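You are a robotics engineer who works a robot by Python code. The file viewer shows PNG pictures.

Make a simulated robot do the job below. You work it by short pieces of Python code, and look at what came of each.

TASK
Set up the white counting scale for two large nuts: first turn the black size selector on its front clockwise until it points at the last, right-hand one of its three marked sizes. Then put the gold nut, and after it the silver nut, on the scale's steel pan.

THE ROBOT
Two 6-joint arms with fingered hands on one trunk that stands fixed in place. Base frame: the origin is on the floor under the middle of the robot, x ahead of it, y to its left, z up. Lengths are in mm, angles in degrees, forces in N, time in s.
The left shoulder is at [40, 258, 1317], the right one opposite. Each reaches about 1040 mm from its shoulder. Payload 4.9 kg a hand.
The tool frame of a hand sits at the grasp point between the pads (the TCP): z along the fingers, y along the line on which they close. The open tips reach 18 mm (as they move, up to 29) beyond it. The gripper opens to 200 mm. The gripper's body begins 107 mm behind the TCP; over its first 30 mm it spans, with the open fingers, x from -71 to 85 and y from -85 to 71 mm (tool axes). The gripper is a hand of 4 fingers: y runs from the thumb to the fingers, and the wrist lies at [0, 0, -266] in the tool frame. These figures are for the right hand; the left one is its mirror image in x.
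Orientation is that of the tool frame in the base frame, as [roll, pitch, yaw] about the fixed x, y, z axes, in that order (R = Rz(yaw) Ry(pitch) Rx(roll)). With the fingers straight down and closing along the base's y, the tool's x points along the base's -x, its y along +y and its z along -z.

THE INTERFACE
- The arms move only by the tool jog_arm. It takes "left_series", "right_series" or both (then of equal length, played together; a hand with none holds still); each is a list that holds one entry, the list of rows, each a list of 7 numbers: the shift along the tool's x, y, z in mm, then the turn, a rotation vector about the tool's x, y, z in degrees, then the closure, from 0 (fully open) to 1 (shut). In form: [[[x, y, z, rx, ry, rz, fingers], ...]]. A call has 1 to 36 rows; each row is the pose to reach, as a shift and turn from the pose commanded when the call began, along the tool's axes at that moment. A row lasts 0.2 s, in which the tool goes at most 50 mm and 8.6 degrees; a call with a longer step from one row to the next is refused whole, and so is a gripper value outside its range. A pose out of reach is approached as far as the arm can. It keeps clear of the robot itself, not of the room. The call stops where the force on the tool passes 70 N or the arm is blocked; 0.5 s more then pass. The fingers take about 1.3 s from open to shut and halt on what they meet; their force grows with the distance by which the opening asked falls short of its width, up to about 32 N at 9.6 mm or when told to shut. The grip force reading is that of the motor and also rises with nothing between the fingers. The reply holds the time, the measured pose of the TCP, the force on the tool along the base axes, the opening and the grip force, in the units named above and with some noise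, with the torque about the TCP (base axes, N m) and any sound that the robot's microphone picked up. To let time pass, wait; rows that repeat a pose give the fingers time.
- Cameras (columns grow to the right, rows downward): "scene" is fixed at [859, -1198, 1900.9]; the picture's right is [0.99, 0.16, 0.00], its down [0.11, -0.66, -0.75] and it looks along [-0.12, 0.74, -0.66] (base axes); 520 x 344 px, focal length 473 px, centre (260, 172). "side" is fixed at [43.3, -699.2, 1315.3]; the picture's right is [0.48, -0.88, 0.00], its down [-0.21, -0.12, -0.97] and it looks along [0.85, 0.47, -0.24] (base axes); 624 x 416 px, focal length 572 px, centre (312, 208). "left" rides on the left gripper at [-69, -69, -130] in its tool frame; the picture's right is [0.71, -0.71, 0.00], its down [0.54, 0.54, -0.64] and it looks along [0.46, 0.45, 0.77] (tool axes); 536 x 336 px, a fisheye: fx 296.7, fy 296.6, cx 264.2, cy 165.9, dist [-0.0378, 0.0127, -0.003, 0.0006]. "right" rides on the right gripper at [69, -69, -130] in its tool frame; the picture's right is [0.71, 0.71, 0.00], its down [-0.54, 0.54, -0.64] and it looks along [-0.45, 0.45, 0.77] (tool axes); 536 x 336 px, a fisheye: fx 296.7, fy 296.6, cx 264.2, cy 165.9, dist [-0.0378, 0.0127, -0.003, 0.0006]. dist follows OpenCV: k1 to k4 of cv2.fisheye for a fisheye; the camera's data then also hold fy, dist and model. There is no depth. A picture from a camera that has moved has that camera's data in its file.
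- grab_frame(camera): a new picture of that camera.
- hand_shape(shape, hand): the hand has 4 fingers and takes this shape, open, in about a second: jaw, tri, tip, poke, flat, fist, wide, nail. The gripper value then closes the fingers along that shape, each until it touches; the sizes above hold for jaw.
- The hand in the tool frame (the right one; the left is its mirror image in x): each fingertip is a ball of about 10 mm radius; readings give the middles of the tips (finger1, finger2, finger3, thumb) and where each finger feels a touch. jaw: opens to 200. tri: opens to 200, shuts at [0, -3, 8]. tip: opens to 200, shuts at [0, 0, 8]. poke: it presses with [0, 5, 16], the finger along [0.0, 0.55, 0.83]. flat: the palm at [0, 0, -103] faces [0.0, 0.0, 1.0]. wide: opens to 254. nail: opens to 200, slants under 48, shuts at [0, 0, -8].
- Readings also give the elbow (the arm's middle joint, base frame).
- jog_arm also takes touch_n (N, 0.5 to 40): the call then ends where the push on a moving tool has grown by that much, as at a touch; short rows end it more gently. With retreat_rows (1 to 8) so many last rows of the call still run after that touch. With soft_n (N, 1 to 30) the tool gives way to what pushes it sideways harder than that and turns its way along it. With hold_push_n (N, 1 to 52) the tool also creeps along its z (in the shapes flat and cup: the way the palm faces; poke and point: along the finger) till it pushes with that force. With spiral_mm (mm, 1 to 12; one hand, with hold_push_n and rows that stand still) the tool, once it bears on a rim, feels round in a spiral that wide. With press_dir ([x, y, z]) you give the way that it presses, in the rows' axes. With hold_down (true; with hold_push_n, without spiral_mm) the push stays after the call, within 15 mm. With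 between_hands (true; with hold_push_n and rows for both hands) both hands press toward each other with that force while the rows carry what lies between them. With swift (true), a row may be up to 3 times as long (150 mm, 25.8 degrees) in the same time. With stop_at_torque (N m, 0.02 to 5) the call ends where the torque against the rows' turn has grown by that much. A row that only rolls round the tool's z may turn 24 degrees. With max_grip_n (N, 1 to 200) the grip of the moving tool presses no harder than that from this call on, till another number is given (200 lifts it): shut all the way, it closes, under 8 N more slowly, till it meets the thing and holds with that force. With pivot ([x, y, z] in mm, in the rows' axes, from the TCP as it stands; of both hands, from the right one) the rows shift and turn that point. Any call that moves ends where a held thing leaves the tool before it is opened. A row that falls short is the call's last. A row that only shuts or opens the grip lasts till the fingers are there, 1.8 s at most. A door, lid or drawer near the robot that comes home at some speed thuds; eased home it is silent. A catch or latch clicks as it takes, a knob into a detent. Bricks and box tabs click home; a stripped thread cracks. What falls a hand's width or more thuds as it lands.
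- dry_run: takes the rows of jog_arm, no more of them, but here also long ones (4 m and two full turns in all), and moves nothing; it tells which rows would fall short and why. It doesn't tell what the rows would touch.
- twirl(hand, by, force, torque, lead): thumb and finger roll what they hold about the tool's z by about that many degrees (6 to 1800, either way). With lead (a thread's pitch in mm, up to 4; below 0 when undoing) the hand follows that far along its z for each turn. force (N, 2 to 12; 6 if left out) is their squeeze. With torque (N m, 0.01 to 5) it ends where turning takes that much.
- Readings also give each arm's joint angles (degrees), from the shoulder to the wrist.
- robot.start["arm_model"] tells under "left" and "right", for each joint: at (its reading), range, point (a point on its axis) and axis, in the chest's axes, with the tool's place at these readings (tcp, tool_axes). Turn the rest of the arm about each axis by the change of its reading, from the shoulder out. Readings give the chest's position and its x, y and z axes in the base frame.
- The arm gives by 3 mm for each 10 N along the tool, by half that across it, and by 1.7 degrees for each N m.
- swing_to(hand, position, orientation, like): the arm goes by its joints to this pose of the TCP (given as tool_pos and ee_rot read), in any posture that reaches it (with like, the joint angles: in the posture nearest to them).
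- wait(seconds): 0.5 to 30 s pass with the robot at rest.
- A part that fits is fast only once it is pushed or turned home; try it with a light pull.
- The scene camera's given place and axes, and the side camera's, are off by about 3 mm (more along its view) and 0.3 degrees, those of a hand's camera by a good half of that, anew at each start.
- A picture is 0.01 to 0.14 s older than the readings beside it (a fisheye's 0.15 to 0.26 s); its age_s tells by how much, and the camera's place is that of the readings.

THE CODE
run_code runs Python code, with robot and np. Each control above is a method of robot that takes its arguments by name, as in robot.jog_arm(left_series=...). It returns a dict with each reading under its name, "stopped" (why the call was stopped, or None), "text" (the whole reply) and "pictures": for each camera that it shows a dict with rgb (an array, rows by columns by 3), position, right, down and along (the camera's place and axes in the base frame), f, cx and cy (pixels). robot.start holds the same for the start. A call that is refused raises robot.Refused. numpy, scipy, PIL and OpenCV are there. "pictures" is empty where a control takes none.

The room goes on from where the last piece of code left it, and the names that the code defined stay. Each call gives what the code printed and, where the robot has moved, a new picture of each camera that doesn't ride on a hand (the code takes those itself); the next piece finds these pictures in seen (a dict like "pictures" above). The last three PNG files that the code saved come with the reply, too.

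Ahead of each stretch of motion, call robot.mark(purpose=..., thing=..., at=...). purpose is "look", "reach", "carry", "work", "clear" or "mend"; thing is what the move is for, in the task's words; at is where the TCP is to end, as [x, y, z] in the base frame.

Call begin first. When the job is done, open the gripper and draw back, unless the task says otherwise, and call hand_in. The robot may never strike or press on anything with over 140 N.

Request:
begin()

```text
The code runs in /workdir/runs/start0.
time_s: 0.0
left_tool_pos: [738.0, 30.4, 1292.7]
left_ee_rot: [180.0, 0.1, 158.3]
left_ft_force: [0.2, -0.3, 0.3]
left_wrist_torque: [0.02, 0.0, 0.0]
left_gripper_width: 199.9
left_gripper_force: 0.1
left_shape: jaw
left_fingertips: [[-109.9, -0.4, 8.3], [0.1, 110.1, 8.1], [109.8, -0.2, 7.5], [0.7, -110.8, 7.7]]
left_joint angles: [99.3, -17.3, 0.0, 18.0, 73.5, -159.8, 157.2]
left_elbow: [388.6, 147.6, 1409.1]
right_tool_pos: [506.6, -576.6, 1211.6]
right_ee_rot: [-179.9, 0.0, 158.2]
right_ft_force: [0.1, -0.1, -0.6]
right_wrist_torque: [0.02, 0.0, 0.01]
right_gripper_width: 199.7
right_gripper_force: 0.0
right_shape: jaw
right_fingertips: [[109.2, -0.2, 8.0], [0.2, 108.9, 8.5], [-108.8, 0.3, 8.4], [-0.3, -109.5, 7.8]]
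right_joint angles: [-10.2, 127.0, 0.0, 91.0, -81.7, 94.8, 83.9]
right_elbow: [114.8, -554.7, 1532.5]
chest position: [0.3, 0.2, 1317.0]
chest axes: [[1.0, 0.0, 0.0], [0.0, 1.0, 0.0], [0.0, 0.0, 1.0]]
at 0 s; pictures: scene, side
```

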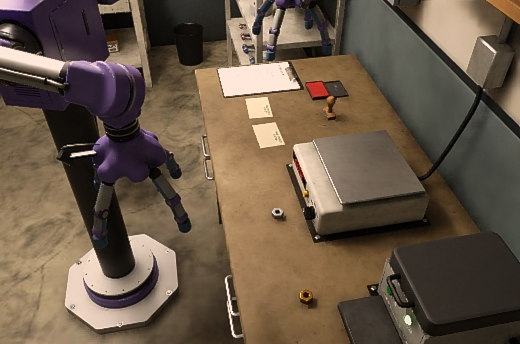

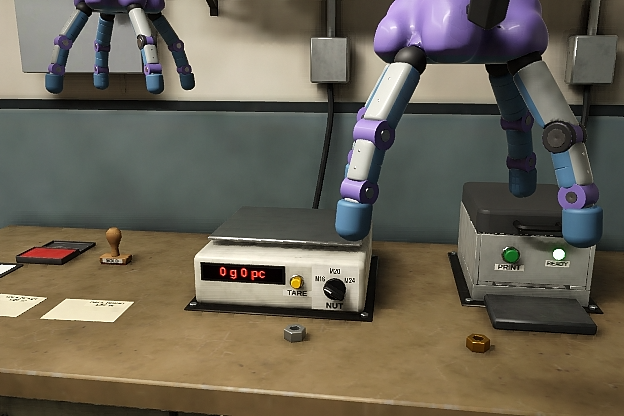

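```python
from PIL import Image
import cv2, json
S=robot.start
print(S.keys())
print(S['arm_model'])
P=S['pictures']
for k,v in P.items():
    print(k,{a:(b if a!='rgb' else b.shape) for a,b in v.items()})
def up(pic,box,s,name):
    im=Image.fromarray(pic['rgb']).crop(box); im=im.resize((im.width*s,im.height*s),Image.BICUBIC); im.save(name)
up(P['side'],(180,190,400,360),5,'a.png')
up(P['scene'],(250,120,450,320),5,'b.png')
r=robot.grab_frame(camera='right')
R0=r['pictures']['right']
print({a:(b if a!='rgb' else b.shape) for a,b in R0.items()})
up(R0,(0,0,536,336),2,'c.png')
```

```text
dict_keys(['stopped', 'text', 'time_s', 'left_tool_pos', 'left_ee_rot', 'left_ft_force', 'left_wrist_torque', 'left_gripper_width', 'left_gripper_force', 'left_shape', 'left_fingertips', 'left_joint angles', 'left_elbow', 'right_tool_pos', 'right_ee_rot', 'right_ft_force', 'right_wrist_torque', 'right_gripper_width', 'right_gripper_force', 'right_shape', 'right_fingertips', 'right_joint angles', 'right_elbow', 'chest position', 'chest axes', 'pictures', 'arm_model'])
{'left': {'at': [99.34, -17.32, 0.0, 18.04, 73.5, -159.8, 157.24], 'range': [[-66.0, 170.0], [-23.0, 147.0], [0.0, 0.0], [2.0, 144.0], [-164.0, 164.0], [-164.0, 164.0], [-172.0, 172.0]], 'point': [[40.0, 181.6, 0.0], [40.0, 258.1, 0.0], [145.5, 224.8, 17.3], [386.2, 147.0, 90.1], [508.5, 108.0, 118.6], [737.2, 31.4, 241.1], [737.2, 31.4, 186.1]], 'axis': [[0.0, -1.0, 0.0], [-0.1623, 0.0, 0.9867], [0.0, 0.0, 0.0], [-0.2937, -0.9547, -0.0483], [-0.8455, 0.283, -0.4529], [-0.8654, -0.0167, 0.5008], [0.0007, -0.0003, 1.0]], 'slides': [False, False, False, False, False, False, False], 'tcp': [737.0, 31.5, -24.6], 'tool_axes': [[-0.9293, 0.3692, 0.0008], [0.3692, 0.9293, 0.0], [-0.0007, 0.0003, -1.0]]}, 'right': {'at': [-10.19, 127.0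, 0.0, 91.0, -81.69, 94.82, 83.93], 'range': [[-66.0, 170.0], [-23.0, 147.0], [0.0, 0.0], [2.0, 144.0], [-164.0, 164.0], [-164.0, 164.0], [-172.0, 172.0]], 'point': [[40.0, -181.7, 0.0], [40.0, -258.1, 0.0], [51.9, -347.5, 66.3], [112.0, -556.2, 215.2], [241.1, -580.5, 210.7], [506.8, -576.7, 160.0], [506.8, -576.7, 105.0]], 'axis': [[0.0, -1.0, 0.0], [-0.9842, 0.0, 0.1769], [0.0, 0.0, 0.0], [0.1413, 0.6018, 0.7861], [0.9822, 0.014, -0.1872], [0.403, 0.7665, -0.5001], [-0.0001, 0.0002, -1.0]], 'slides': [False, False, False, False, False, False, False], 'tcp': [506.8, -576.7, -105.7], 'tool_axes': [[-0.9293, 0.3693, 0.0001], [0.3693, 0.9293, 0.0001], [-0.0001, 0.0002, -1.0]]}}
scene {'position': array([  859. , -1198. ,  1900.9]), 'right': array([0.9865, 0.1638, 0.    ]), 'down': array([ 0.1089, -0.6559, -0.747 ]), 'along': array([-0.1223,  0.7369, -0.6648]), 'f': 472.6, 'cx': 260.0, 'cy': 172.0, 'age_s': 0.109, 'rgb': (344, 520, 3)}
right {'position': array([ 416.9, -615.4, 1342. ]), 'right': array([-0.3971,  0.9177,  0.0025]), 'down': array([0.7046, 0.3031, 0.6416]), 'along': array([ 0.5881,  0.2565, -0.767 ]), 'f': 296.7, 'cx': 264.2, 'cy': 165.9, 'fy': 296.6, 'dist': array([-0.0378,  0.0127, -0.003 ,  0.0006]), 'model': 'fisheye', 'age_s': 0.165, 'rgb': (336, 536, 3)}
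left {'position': array([ 777.9,  -57. , 1421.7]), 'right': array([-0.9179, -0.3969,  0.0011]), 'down': array([-0.3028,  0.7022,  0.6443]), 'along': array([-0.2564,  0.5911, -0.7648]), 'f': 296.7, 'cx': 264.2, 'cy': 165.9, 'fy': 296.6, 'dist': array([-0.0378,  0.0127, -0.003 ,  0.0006]), 'model': 'fisheye', 'age_s': 0.247, 'rgb': (336, 536, 3)}
side {'position': array([  43.3, -699.2, 1315.3]), 'right': array([ 0.484 , -0.8751,  0.    ]), 'down': array([-0.211 , -0.1167, -0.9705]), 'along': array([ 0.8492,  0.4697, -0.2411]), 'f': 571.5, 'cx': 312.0, 'cy': 208.0, 'age_s': 0.1, 'rgb': (416, 624, 3)}
{'position': array([ 416.9, -615.4, 1342. ]), 'right': array([-0.3971,  0.9177,  0.0025]), 'down': array([0.7046, 0.3031, 0.6416]), 'along': array([ 0.5881,  0.2565, -0.767 ]), 'f': 296.7, 'cx': 264.2, 'cy': 165.9, 'fy': 296.6, 'dist': array([-0.0378,  0.0127, -0.003 ,  0.0006]), 'model': 'fisheye', 'age_s': 0.165, 'rgb': (336, 536, 3)}
at 0 s; pictures: a.png, b.png, c.png
```

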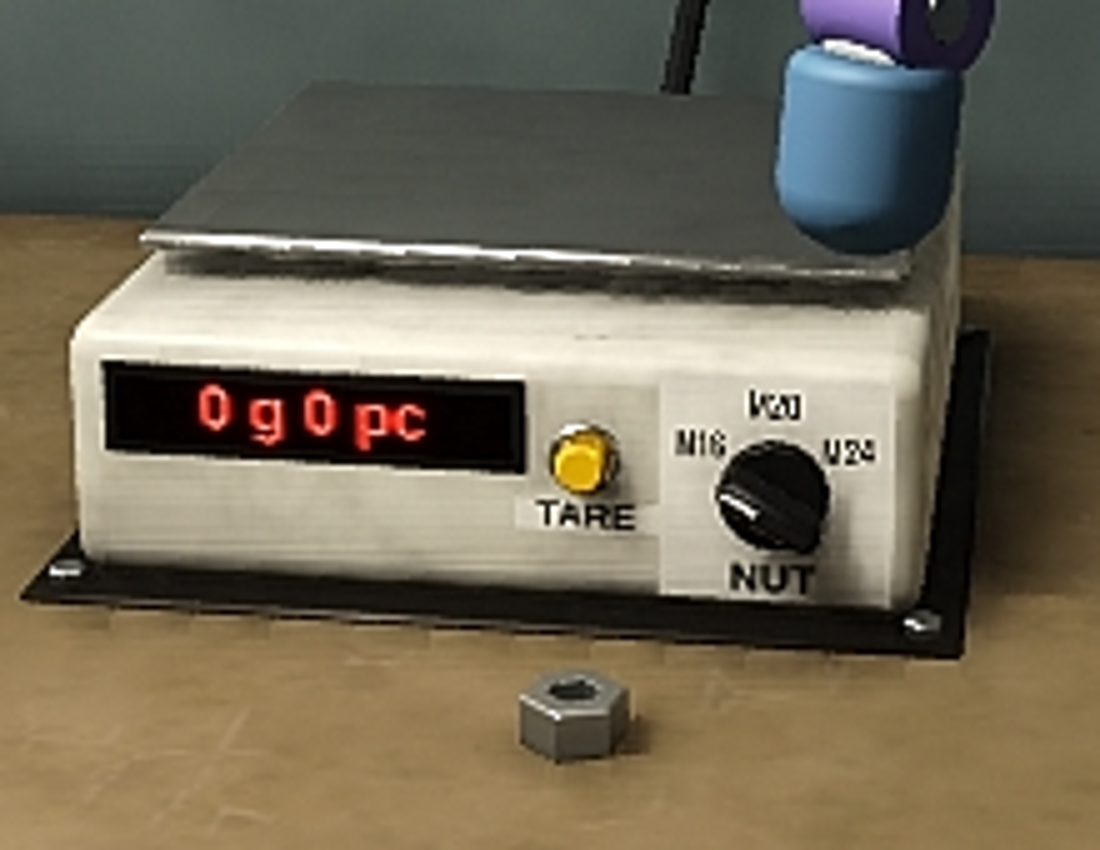

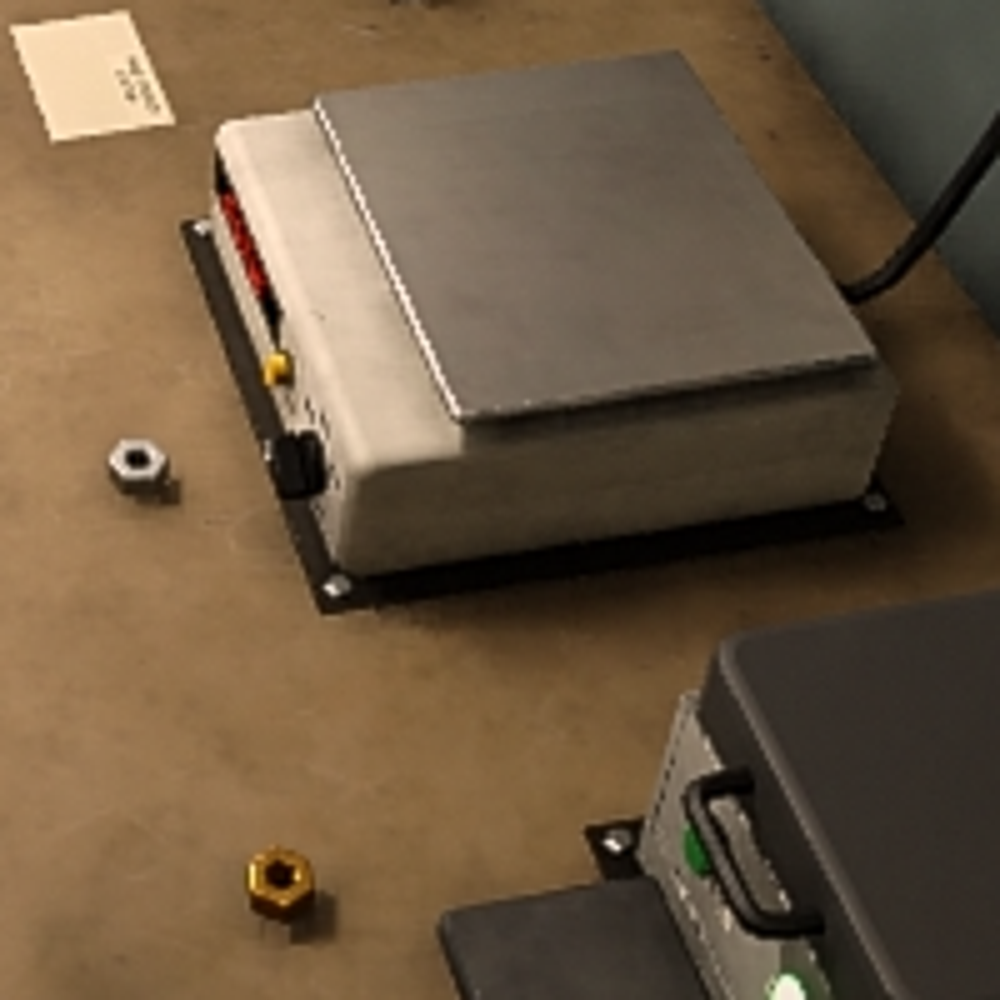

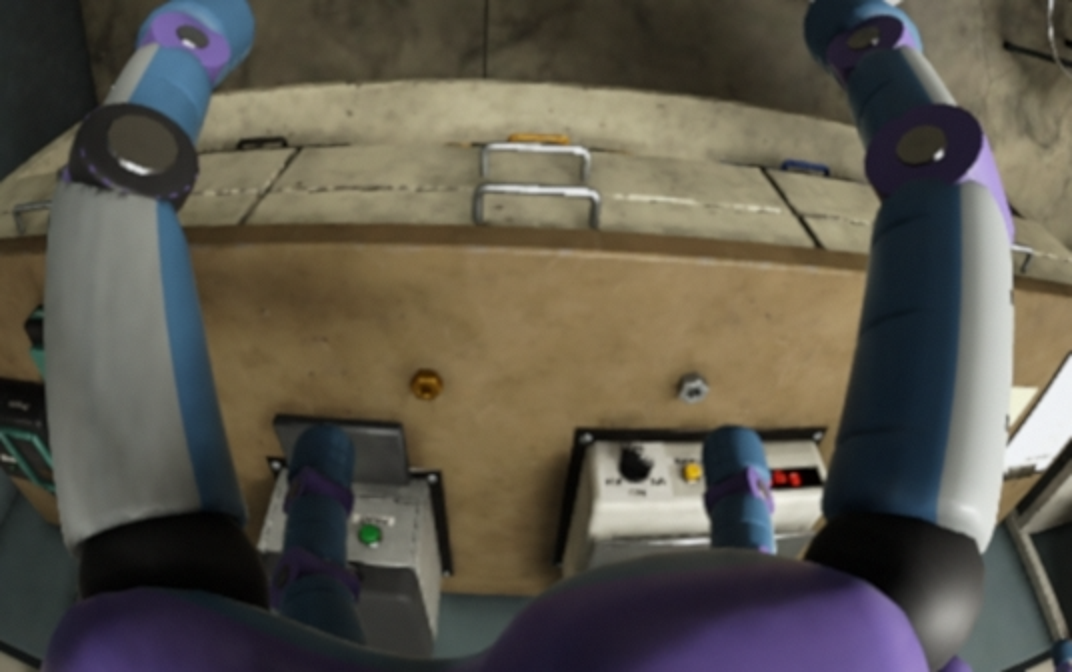

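```python
from scipy.spatial.transform import Rotation as Rot
def ray(pic,u,v):
    if pic.get('model')=='fisheye':
        K=np.array([[pic['f'],0,pic['cx']],[0,pic['fy'],pic['cy']],[0,0,1]])
        x,y=cv2.fisheye.undistortPoints(np.array([[[u,v]]],float),K,np.array(pic['dist'],float))[0,0]
    else:
        x=(u-pic['cx'])/pic['f']; y=(v-pic['cy'])/pic['f']
    d=x*np.array(pic['right'])+y*np.array(pic['down'])+np.array(pic['along'])
    return np.array(pic['position'],float),d/np.linalg.norm(d)
def proj(pic,p):
    q=np.array(p,float)-pic['position']; c=np.array([q@pic['right'],q@pic['down'],q@pic['along']])
    if pic.get('model')=='fisheye':
        r=np.hypot(c[0],c[1]); th=np.arctan2(r,c[2]); k=pic['dist']
        td=th*(1+k[0]*th**2+k[1]*th**4+k[2]*th**6+k[3]*th**8)
        return np.array([pic['cx']+pic['f']*td*c[0]/r,pic['cy']+pic['fy']*td*c[1]/r])
    return np.array([pic['cx']+pic['f']*c[0]/c[2],pic['cy']+pic['f']*c[1]/c[2]])
def tri(*obs):
    A=np.zeros((3,3));b=np.zeros(3);rs=[]
    for pic,u,v in obs:
        o,d=ray(pic,u,v);M=np.eye(3)-np.outer(d,d);A+=M;b+=M@o;rs.append((o,M))
    p=np.linalg.solve(A,b)
    return p.round(1),[round(float(np.linalg.norm(M@(p-o))),1) for o,M in rs]
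def onz(pic,u,v,z):
    o,d=ray(pic,u,v);return (o+d*(z-o[2])/d[2]).round(1)
sc,sd=P['scene'],P['side']
def A(x,y): return (sd,180+x/5-.5,190+y/5-.5)
def B(x,y): return (sc,250+x/5-.5,120+y/5-.5)
def C(x,y): return (R0,x/2-.5,y/2-.5)
print('silver top',tri(A(574,690),B(138,459),C(694,387)))
print('screw FR',tri(A(922,622),B(337,585),C(586,437)))
print('screw FL',tri(A(66,568),B(203,228),C(818,436)))
print('tare',tri(A(578,465),B(272,369),C(692,470)))
print('pan FL',tri(A(142,237),B(316,100)))
print('pan FR',tri(A(908,272),B(462,418)))
print('pan BL',tri(A(312,84),B(678,50)))
print('plate FR',tri(A(962,657),B(322,613),C(577,428)))
print('plate FL',tri(A(20,600),B(181,222),C(826,428)))
print('gold',tri((sd,478,338),B(280,876),C(427,384)))
up(sd,(305,260,365,315),16,'a.png')
up(sd,(440,315,520,365),12,'b.png')
up(R0,(280,175,380,260),10,'c.png')
```

```text
silver top (array([ 752.2, -274.2,  914.9]), [1.9, 7.4, 8.4])
screw FR (array([ 872.5, -341.5,  906.8]), [0.3, 6.5, 6.5])
screw FL (array([766.7, -56. , 906.6]), [0.8, 5.8, 5.4])
tare (array([ 824.5, -234.7,  960.3]), [0.6, 6.8, 6.5])
pan FL (array([ 830.9,  -43.2, 1012.5]), [2.5, 2.5])
pan FR (array([ 928.4, -305.8, 1013.3]), [3.9, 3.9])
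pan BL (array([1050.4,   39.4, 1014.8]), [4.1, 4.1])
plate FR (array([ 866.3, -357.6,  901.4]), [1.7, 6.1, 4.4])
plate FL (array([752.7, -47.4, 900.1]), [1.9, 7.6, 6.0])
gold (array([ 857.1, -536.1,  914.7]), [1.4, 6.5, 7.6])
at 0 s; pictures: a.png, b.png, c.png
```

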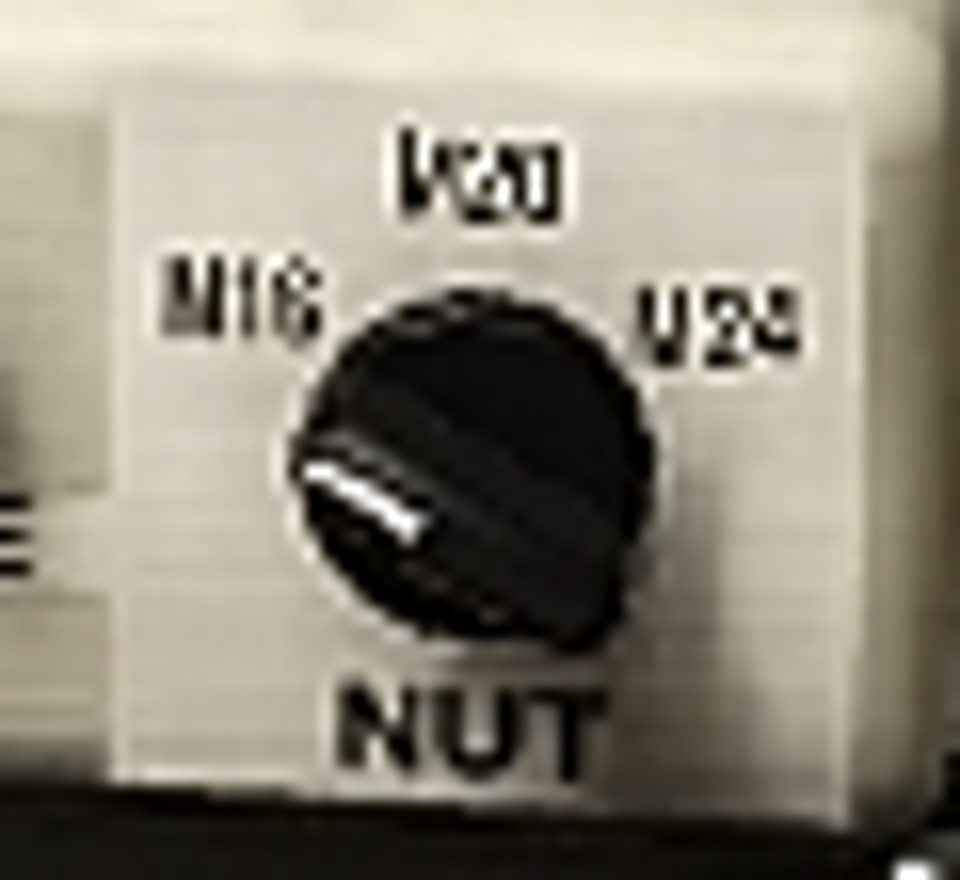

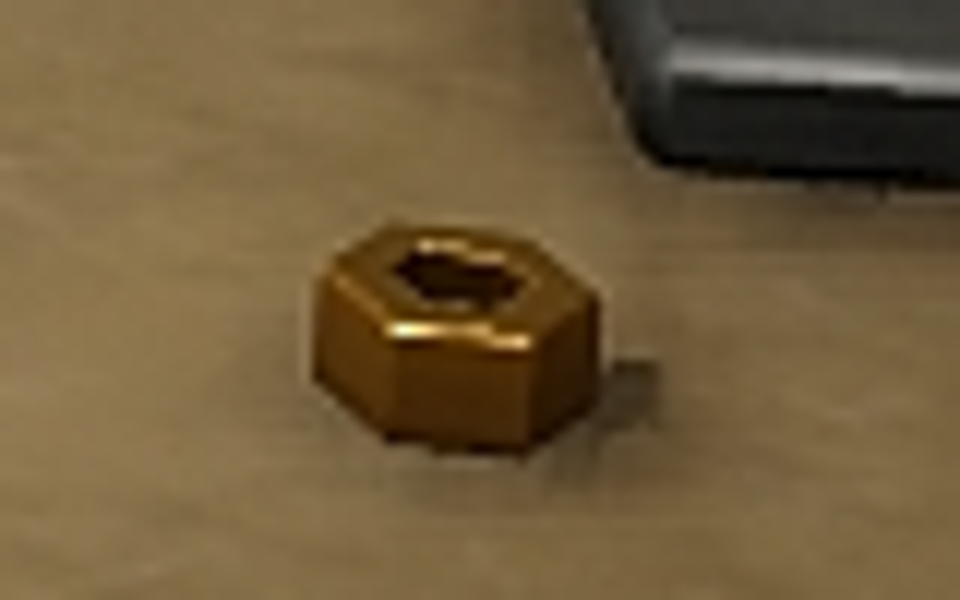

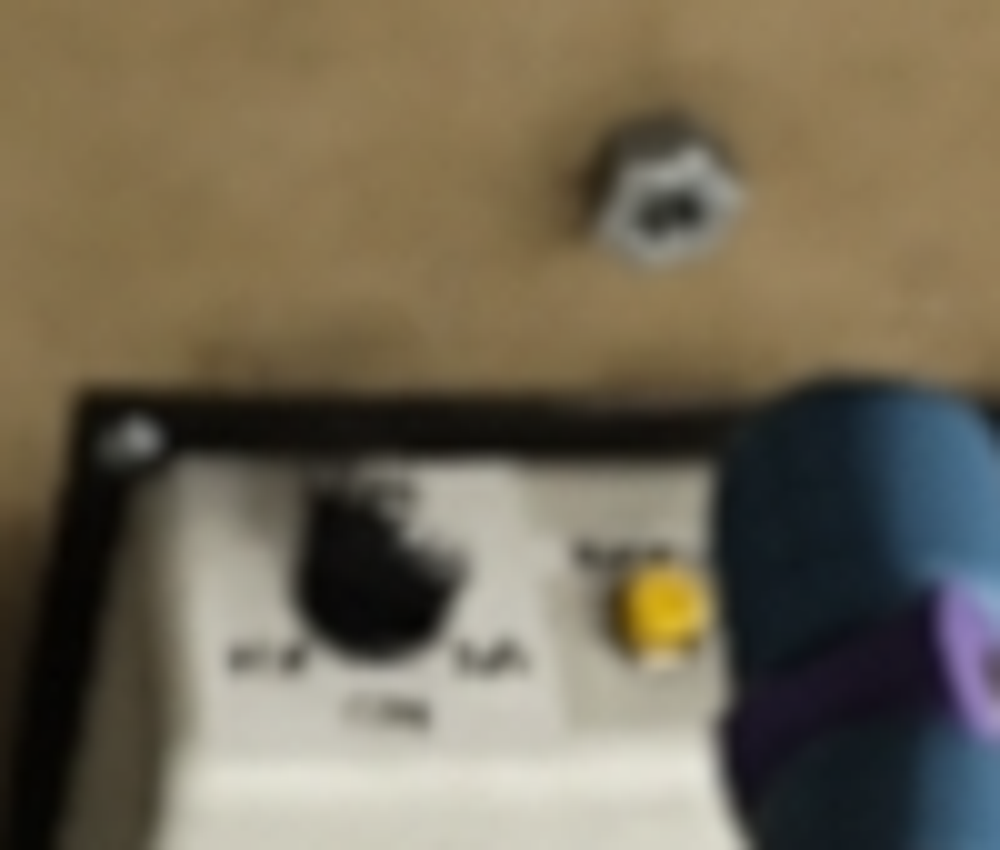

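```python
L0=P['left']
up(L0,(0,0,536,336),2,'a.png')
up(sc,(0,0,520,344),2,'b.png')
up(sd,(0,0,624,416),2,'c.png')
for u,v in [(100,230),(300,243),(535,247),(700,256),(850,267)]:
    print(onz(*C(u,v),898))
print(onz(sc,195,70,898),onz(sc,243,340,898))
print(onz(sd,0,371,898),onz(sd,300,394,898),onz(sd,560,414,898))
print('tray',onz(*B(440,918),915),onz(*C(402,425),915),tri(B(440,918),C(402,425),(sd,440+670/12,315+60/12)))
```

```text
[ 806.1 -934.6  898. ]
[ 741.9 -702.9  898. ]
[ 665.4 -501.3  898. ]
[ 612.1 -360.3  898. ]
[ 551.9 -206.6  898. ]
[298.4 506.6 898. ] [ 730.6 -661.3  898. ]
[466.2  37.4 898. ] [ 620.5 -362.   898. ] [ 737.6 -665.4  898. ]
tray [ 937.8 -540.2  915. ] [ 922.8 -549.6  915. ] (array([ 934.8, -545.2,  913.4]), [5.8, 7.3, 2.7])
at 0 s; pictures: a.png, b.png, c.png
```

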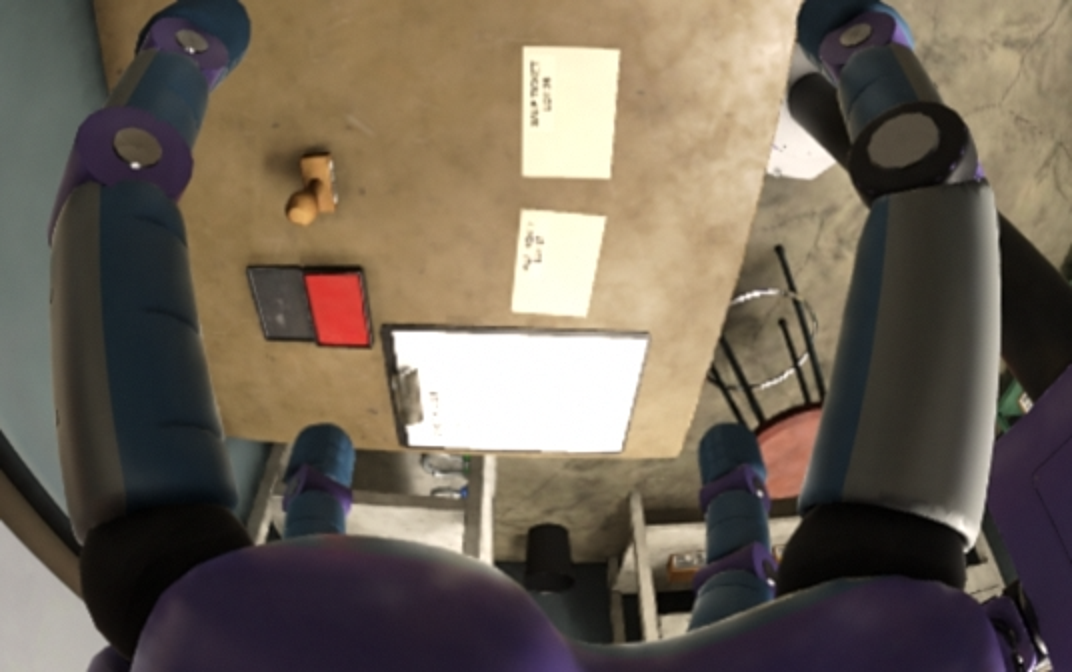

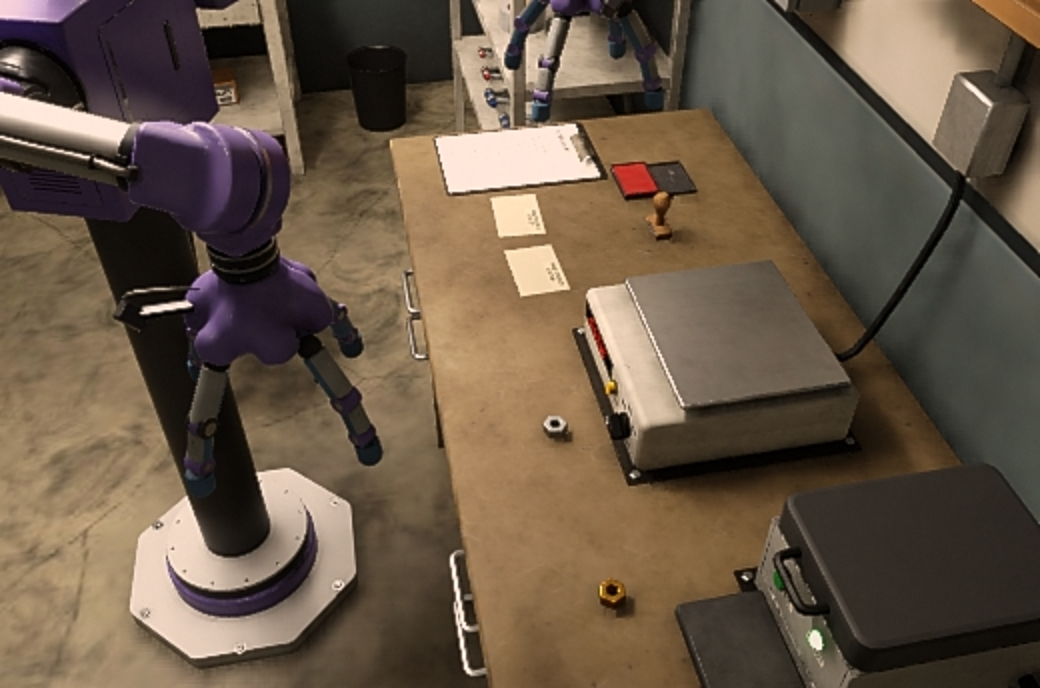

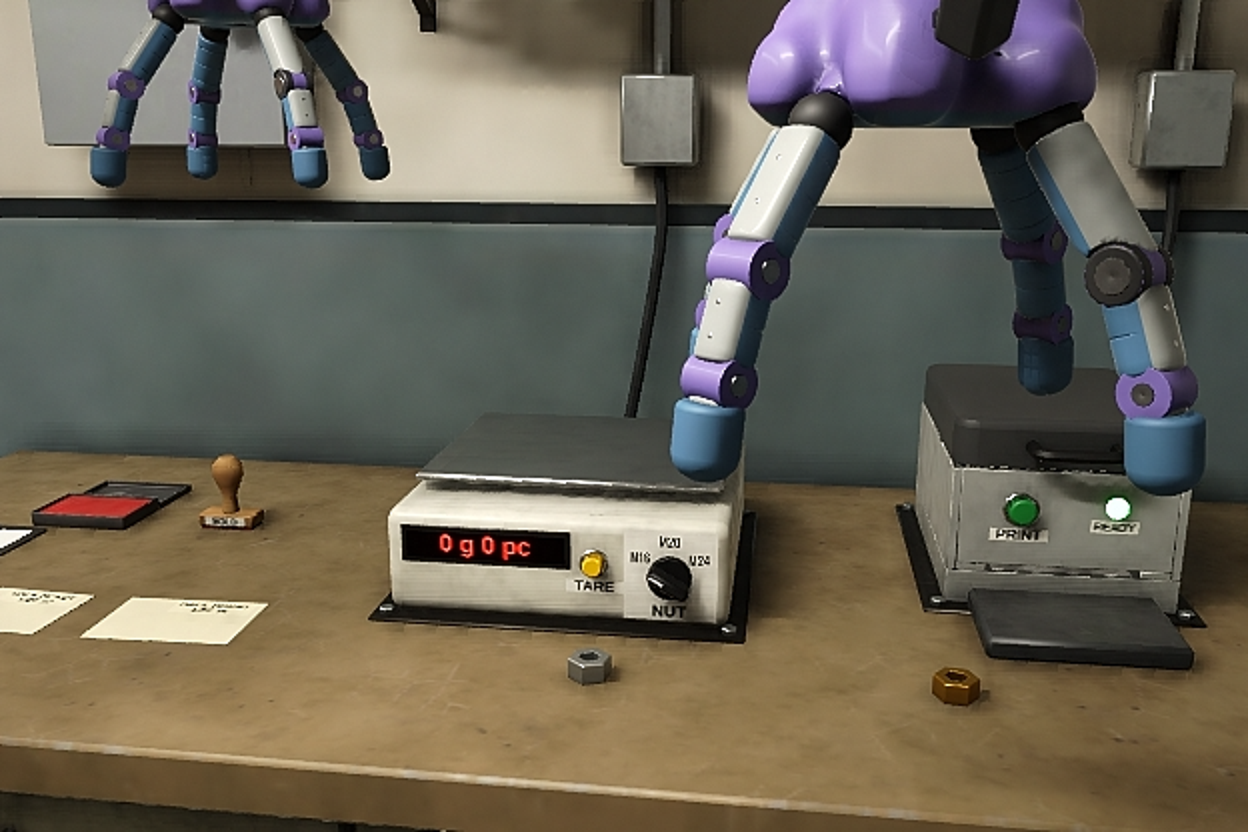

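```python
def avg(cam,n=8):
    ps=[robot.grab_frame(camera=cam)['pictures'][cam] for i in range(n)]
    p=dict(ps[0]); p['rgb']=np.mean([q['rgb'] for q in ps],0).round().astype(np.uint8)
    for k in ['position','right','down','along']: p[k]=np.mean([q[k] for q in ps],0)
    return p
sc=avg('scene'); sd=avg('side'); R0=avg('right')
def upg(pic,box,s,name=None,g=1.0,pts=None,lines=None):
    a=(255*(pic['rgb']/255.)**g).astype(np.uint8)
    im=Image.fromarray(a).crop(box); im=im.resize((im.width*s,im.height*s),Image.BICUBIC)
    a=np.array(im)
    f=lambda p: tuple(int(round(x)) for x in ((proj(pic,p)+.5-np.array(box[:2]))*s))
    if pts is not None:
        for p in pts: cv2.circle(a,f(p),3,(255,0,0),-1)
    if lines is not None:
        for L in lines:
            for p,q in zip(L[:-1],L[1:]): cv2.line(a,f(p),f(q),(0,255,0),1,cv2.LINE_AA)
    if name: Image.fromarray(a).save(name)
    return a
def Rof(r,h='right'): return Rot.from_euler('xyz',r[h+'_ee_rot'],degrees=True).as_matrix()
def tips(r,h='right'): return np.array(r[h+'_tool_pos'])+np.array(r[h+'_fingertips'])@Rof(r,h).T
T=np.vstack([tips(S),tips(S,'left')])
a=upg(sd,(315,270,355,310),14,g=.5); b=upg(sc,(290,192,330,232),14,g=.5); 
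Image.fromarray(np.hstack([a,b])).save('a.png')
upg(sd,(20,50,624,260),2,'b.png',pts=T)
upg(sc,(70,0,350,260),4,'c.png',pts=T)
```

```text
at 0 s; pictures: a.png, b.png, c.png
```

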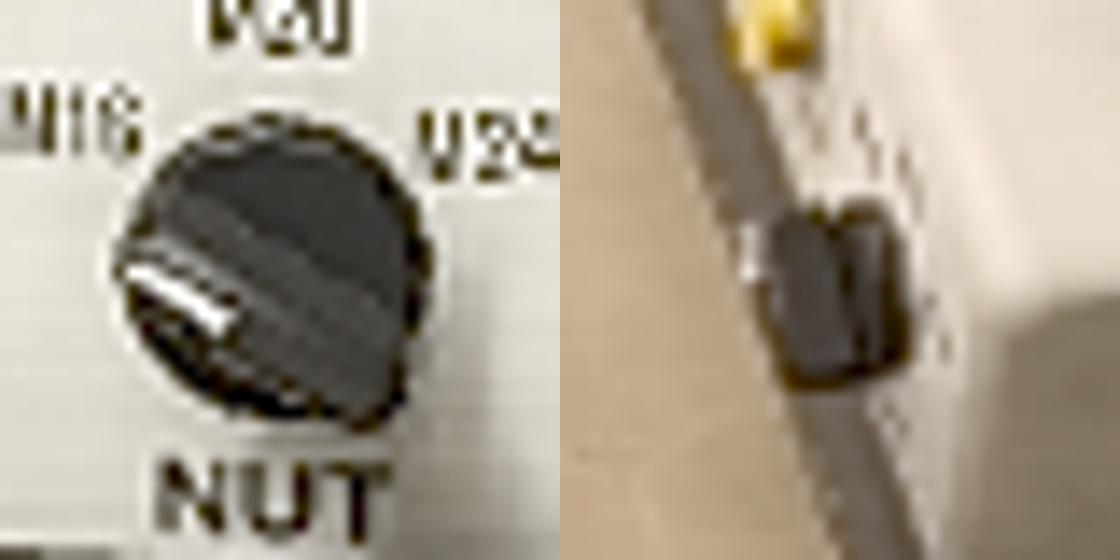

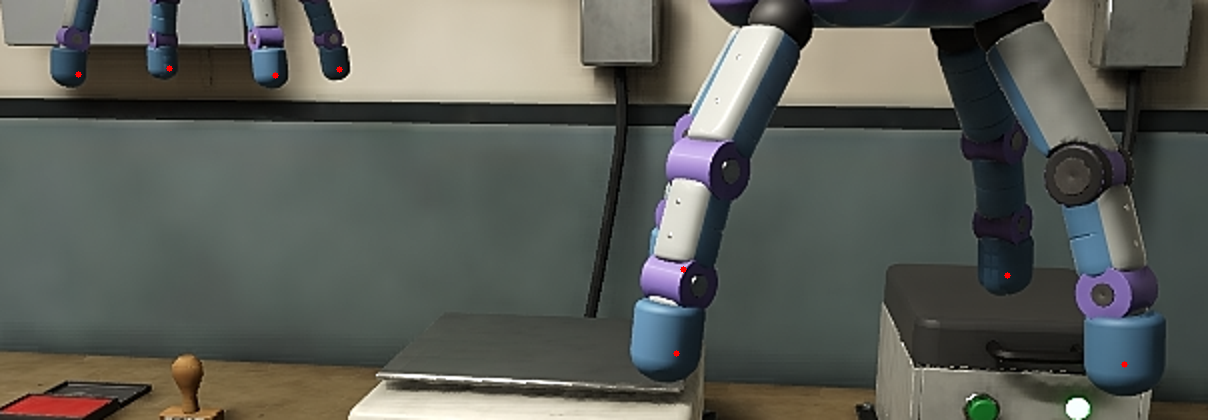

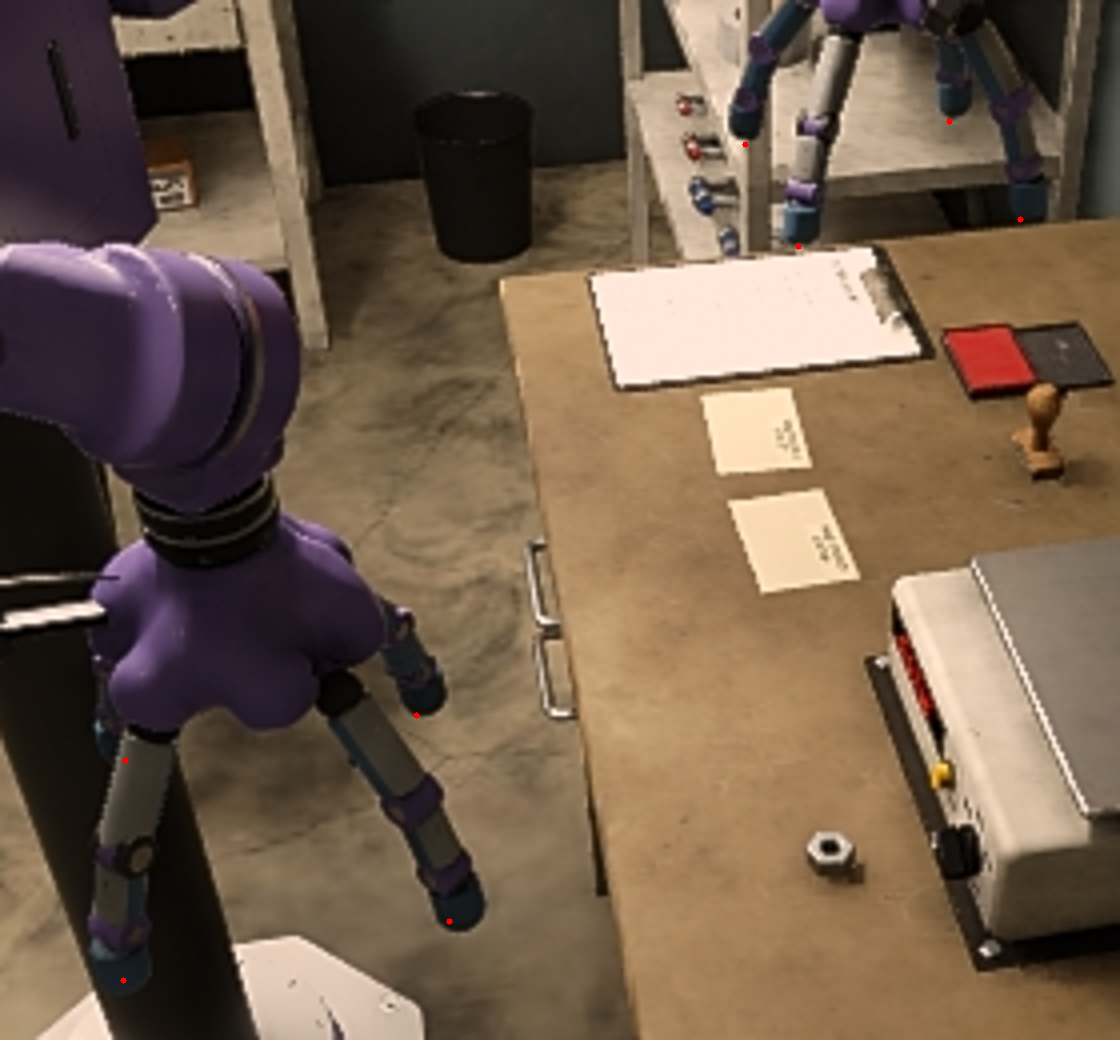

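```python
from scipy.optimize import least_squares
cams={'sd':sd,'sc':sc,'R':R0,'L':L0}
def a_(x,y): return ('sd',180+x/5-.5,190+y/5-.5)
def b_(x,y): return ('sc',250+x/5-.5,120+y/5-.5)
def c_(x,y): return ('R',x/2-.5,y/2-.5)
def c10(x,y): return ('R',280+x/10-.5,175+y/10-.5)
def l_(x,y): return ('L',x/2-.5,y/2-.5)
def s2(x,y): return ('sd',x/2-.5,y/2-.5)
def b4(x,y): return ('sc',70+x/4-.5,y/4-.5)
def sb(x,y): return ('sd',20+x/2-.5,50+y/2-.5)
pts={'silver':[a_(574,690),b_(138,459),c10(668,211)],
'scFR':[a_(922,622),b_(337,585),c10(132,440)],
'scFL':[a_(66,568),b_(203,228),c_(818,436)],
'tare':[a_(576,467),b_(270,370),c10(664,605)],
'panFL':[a_(142,237),b_(316,100)],'panFR':[a_(908,272),b_(462,418)],'panBL':[a_(312,84),b_(678,50)],
'plFR':[a_(962,657),b_(322,613),c10(78,392)],'plFL':[a_(20,600),b_(181,222),c_(826,428)],
'gold':[('sd',440+458/12-.5,315+274/12-.5),b_(280,876),c_(427,386)],
'green':[s2(1020,511),b_(694,852),c_(370,534)],
'p1a':[s2(268,603),b4(859,578),l_(523,46)],'p1b':[s2(227,644),b4(763,593),l_(620,49)],
'p1c':[s2(81,637),b4(728,499),l_(610,178)],'p1d':[s2(132,597),b4(823,489),l_(522,176)],
'p2a':[s2(94,595),b4(812,466),l_(521,209)],'p2b':[s2(33,634),b4(719,474),l_(606,215)],
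'stamp':[s2(227,469),b4(1044,400),l_(302,208)],
}
Ttool=np.vstack([S['right_fingertips'],S['left_fingertips']])
tipobs=[sb(68,69),sb(162,64),sb(269,70),sb(334,65),sb(667,349),sb(1005,268),sb(1124,356),
 b4(745,124),b4(801,225),b4(955,101),b4(1028,201),b4(421,692),b4(459,905),b4(121,967)]
tipid=[int(np.argmin([np.linalg.norm(proj(cams[c],t)-[u,v]) for t in T])) for c,u,v in tipobs]
print(tipid)
def adj(pic,x):
    p=dict(pic); Rm=Rot.from_rotvec(x[3:],degrees=True).as_matrix()
    p['position']=pic['position']+x[:3]
    for k in ['right','down','along']: p[k]=Rm@pic[k]
    return p
names=list(pts); cn=list(cams)
def res(x):
    cc={c:adj(cams[c],x[6*i:6*i+6]) for i,c in enumerate(cn)}
    r=[]
    for i,c in enumerate(cn):
        k=1 if c in('sd','sc') else .6
        r+=list(x[6*i:6*i+3]/(3*k))+list(x[6*i+3:6*i+6]/(.3*k))
    dr,dz=x[24:26]; r+=[(dr-3)/2,(dz+2)/2]
    for (c,u,v),i in zip(tipobs,tipid):
        h='right' if i<4 else 'left'; t=Ttool[i].copy(); t[:2]*=1+dr/110; t[2]+=dz
        r+=list((proj(cc[c],S[h+'_tool_pos']+Rof(S,h)@t)-[u,v])/1.0)
    for j,n in enumerate(names):
        for c,u,v in pts[n]: r+=list((proj(cc[c],x[26+3*j:29+3*j])-[u,v])/.5)
    zs=[x[26+3*names.index(n)+2] for n in ['p1a','p1b','p1c','p1d','p2a','p2b']]
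    r+=list((np.array(zs)-np.mean(zs))/.5)
    for g in (['panFL','panFR','panBL'],['plFR','plFL'],['scFR','scFL'],['gold','silver']):
        zs=np.array([x[26+3*names.index(n)+2] for n in g]); r+=list((zs-zs.mean())/.7)
    return np.array(r)
x0=np.concatenate([np.zeros(26)]+[tri(*[(cams[c],u,v) for c,u,v in pts[n]])[0] for n in names])
o=least_squares(res,x0,loss='soft_l1'); x=o.x
print(x[:24].reshape(4,6).round(2),x[24:26],np.sqrt(np.mean(o.fun**2)))
for j,n in enumerate(names): print(n,x[26+3*j:29+3*j].round(1))
XA={c:x[6*i:6*i+6] for i,c in enumerate(cn)}
sdA,scA,RA=adj(sd,XA['sd']),adj(sc,XA['sc']),adj(R0,XA['R'])
```

```text
[6, 5, 7, 4, 0, 2, 3, 6, 7, 5, 4, 1, 2, 3]
[[-1.15  0.23  0.32 -0.06  0.09 -0.32]
 [-1.89  0.85 -1.41 -0.44 -0.01 -0.03]
 [ 1.23  0.1  -0.04 -0.01 -0.02  0.05]
 [-1.38 -0.33  0.32 -0.01  0.16 -0.01]] [ 2.36838164 -2.08357944] 0.5572220648479856
silver [ 753.2 -279.   914.8]
scFR [ 871.8 -346.4  905.8]
scFL [765.5 -63.6 906.1]
tare [ 822.9 -239.9  958.8]
panFL [ 829.   -53.2 1010.6]
panFR [ 926.6 -314.3 1010.6]
panBL [1048.1   27.9 1010.9]
plFR [ 866.3 -363.   899.3]
plFL [751.4 -54.8 899.1]
gold [ 858.1 -539.7  914.6]
green [1040.9 -548.2  993.5]
p1a [734.5  48.1 899.5]
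p1b [656.1  14.9 899.4]
p1c [606.1 134.9 899.5]
p1d [684.8 168.2 899.5]
p2a [670.9 202.4 899.5]
p2b [590.2 174.4 899.5]
stamp [871.7 242.2 963.1]
at 0 s; pictures: none, as the robot has not moved
```

```python
ya=np.radians(20.4); N=np.array([np.cos(ya),np.sin(ya),0]); Lf=np.array([-np.sin(ya),np.cos(ya),0]); Z=np.array([0,0,1.])
def k14(x,y): return (sdA,315+x/14-.5,270+y/14-.5)
def s14(x,y): return (scA,290+(x-560)/14-.5,192+y/14-.5)
def k16(x,y): return (sdA,305+x/16-.5,260+y/16-.5)
def r10(x,y): return (RA,280+x/10-.5,175+y/10-.5)
for n,ob in {'M20':[k16(480,178),r10(388,713),s14(885,150)],'M16':[k16(245,300),r10(492,660)],'M24':[k16(720,326),r10(268,660),s14(935,330)],
   'line':[k14(178,295),s14(752,255),r10(428,552)]}.items():
    p,e=tri(*ob); print(n,p,e,round(p@N,1),round(p@Lf,1))
def knob(c,ang,R=18.5,h0=8,h1=24,w=5,Lb=18.5):
    t=np.linspace(0,2*np.pi,40)
    ls=[[c-N*h+R*(np.cos(a)*Lf+np.sin(a)*Z) for a in t] for h in (0,h0)]
    a=np.radians(ang); d=np.cos(a)*Z-np.sin(a)*Lf; e=np.cross(N,d)
    cs=[d*Lb+e*w,d*Lb-e*w,-d*Lb-e*w,-d*Lb+e*w,d*Lb+e*w]
    ls+=[[c-N*h+q for q in cs] for h in (h0,h1)]+[[c-N*h0+q,c-N*h1+q] for q in cs]
    return ls
def onplane(ob,n,d):
    o,r=ray(*ob); return o+r*(d-o@n)/(r@n)
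p,e=tri(k16(480,178),r10(388,713),s14(885,150))
KC=onplane(k14(284,250),N,p@N); print(KC,KC@N,KC@Lf)
def show(KC,ang,**k):
    ls=knob(KC,ang,**k)
    Image.fromarray(np.hstack([upg(sdA,(315,270,355,310),12,g=.5,lines=ls),upg(scA,(290,192,330,232),12,g=.5,lines=ls),upg(RA,(298,212,338,252),12,g=.5,lines=ls)])).save('a.png')
show(KC,-60)
```

```text
M20 [ 851.4 -299.   983.9] [2.2, 1.1, 3.0] 693.8 -577.0
M16 [ 848.  -273.4  965.1] [0.9, 0.9] 699.5 -551.8
M24 [ 864.5 -321.7  965.3] [0.3, 1.1, 0.8] 698.1 -602.9
line [ 828.  -299.4  955.3] [1.0, 0.4, 1.3] 671.7 -569.2
[ 852.01385783 -300.65061396  951.9581278 ] 693.7788437041738 -578.782620361185
at 0 s; pictures: a.png
```

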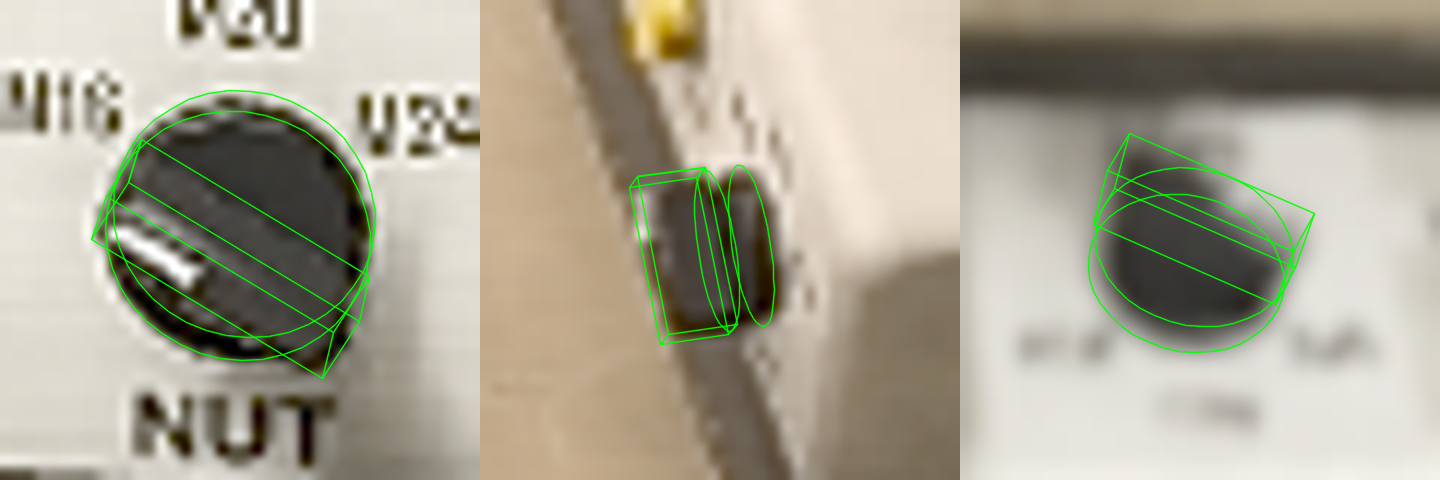

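```python
KC=695.5*N-578.2*Lf+951.7*Z; print(KC)
show(KC,-60,R=17.3,h0=7,h1=23,w=4.5,Lb=17)
def mkR(z,y):
    z=np.array(z,float);z/=np.linalg.norm(z);y=np.array(y,float);y-=z*(y@z);y/=np.linalg.norm(y)
    return np.column_stack([np.cross(y,z),y,z])
def row(p0,R0_,p,R,g):
    return list(R0_.T@(np.array(p)-p0))+list(Rot.from_matrix(R0_.T@R).as_rotvec(degrees=True))+[float(g)]
p0=np.array(S['right_tool_pos']);Rr=Rof(S)
print(Rr.round(2))
def tiltR(az,t,roll=0):
    a=np.radians(az);t=np.radians(t);f=np.array([np.cos(a),np.sin(a),0]);l=np.array([-np.sin(a),np.cos(a),0])
    return mkR(f*np.sin(t)-Z*np.cos(t),l)@Rot.from_euler('z',roll,degrees=True).as_matrix()
for t in (15,20,22,24,26,30):
    R=tiltR(-19,t); p=np.array([858,-540,910])-R[:,2]*8
    print(t,robot.dry_run(right_series=[[row(p0,Rr,p,R,0)]])['text'])
```

```text
[ 853.42398145 -299.50458741  951.7       ]
[[-0.93  0.37 -0.  ]
 [ 0.37  0.93 -0.  ]
 [ 0.   -0.   -1.  ]]
15 right hand would fall short: row 1 (row 1: joint 2 at its end (1 is at the shoulder); short by 251.0 mm and 9.0 degrees; no clear posture reaches the last pose from here; it does with the tool turned by [-10.0, -28.0, 0.0] degrees about the base axes)
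right fingertips at the last pose, as now bent (base frame): [[759.0, -505.0, 882.0], [893.0, -436.0, 910.0], [958.0, -573.0, 938.0], [823.0, -643.0, 910.0]]
20 right hand would fall short: row 1 (row 1: joint 2 at its end (1 is at the shoulder); short by 240.0 mm and 10.0 degrees; no clear posture reaches the last pose from here; it does with the tool turned by [-10.0, -28.0, 0.0] degrees about the base axes)
right fingertips at the last pose, as now bent (base frame): [[761.0, -505.0, 873.0], [893.0, -436.0, 910.0], [955.0, -572.0, 947.0], [823.0, -643.0, 910.0]]
22 right hand would fall short: row 1 (row 1: joint 2 at its end (1 is at the shoulder); short by 234.0 mm and 11.0 degrees; no clear posture reaches the last pose from here; it does with the tool turned by [-10.0, -28.0, 0.0] degrees about the base axes)
right fingertips at the last pose, as now bent (base frame): [[763.0, -506.0, 869.0], [893.0, -436.0, 910.0], [954.0, -572.0, 951.0], [823.0, -643.0, 910.0]]
24 right hand would fall short: row 1 (row 1: joint 2 at its end (1 is at the shoulder); short by 229.0 mm and 12.0 degrees; another posture of the arm reaches the last pose)
right fingertips at the last pose, as now bent (base frame): [[764.0, -506.0, 866.0], [893.0, -436.0, 910.0], [952.0, -571.0, 954.0], [823.0, -643.0, 910.0]]
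26 right hand would fall short: row 1 (row 1: joint 2 at its end (1 is at the shoulder); short by 224.0 mm and 12.0 degrees; another posture of the arm reaches the last pose)
right fingertips at the last pose, as now bent (base frame): [[766.0, -507.0, 862.0], [894.0, -436.0, 910.0], [951.0, -571.0, 958.0], [823.0, -643.0, 910.0]]
30 right hand would fall short: row 1 (row 1: joint 2 at its end (1 is at the shoulder); short by 212.0 mm and 14.0 degrees; another posture of the arm reaches the last pose)
right fingertips at the last pose, as now bent (base frame): [[769.0, -508.0, 855.0], [894.0, -436.0, 910.0], [948.0, -569.0, 964.0], [823.0, -643.0, 910.0]]
at 0 s; pictures: scene, side, a.png
```

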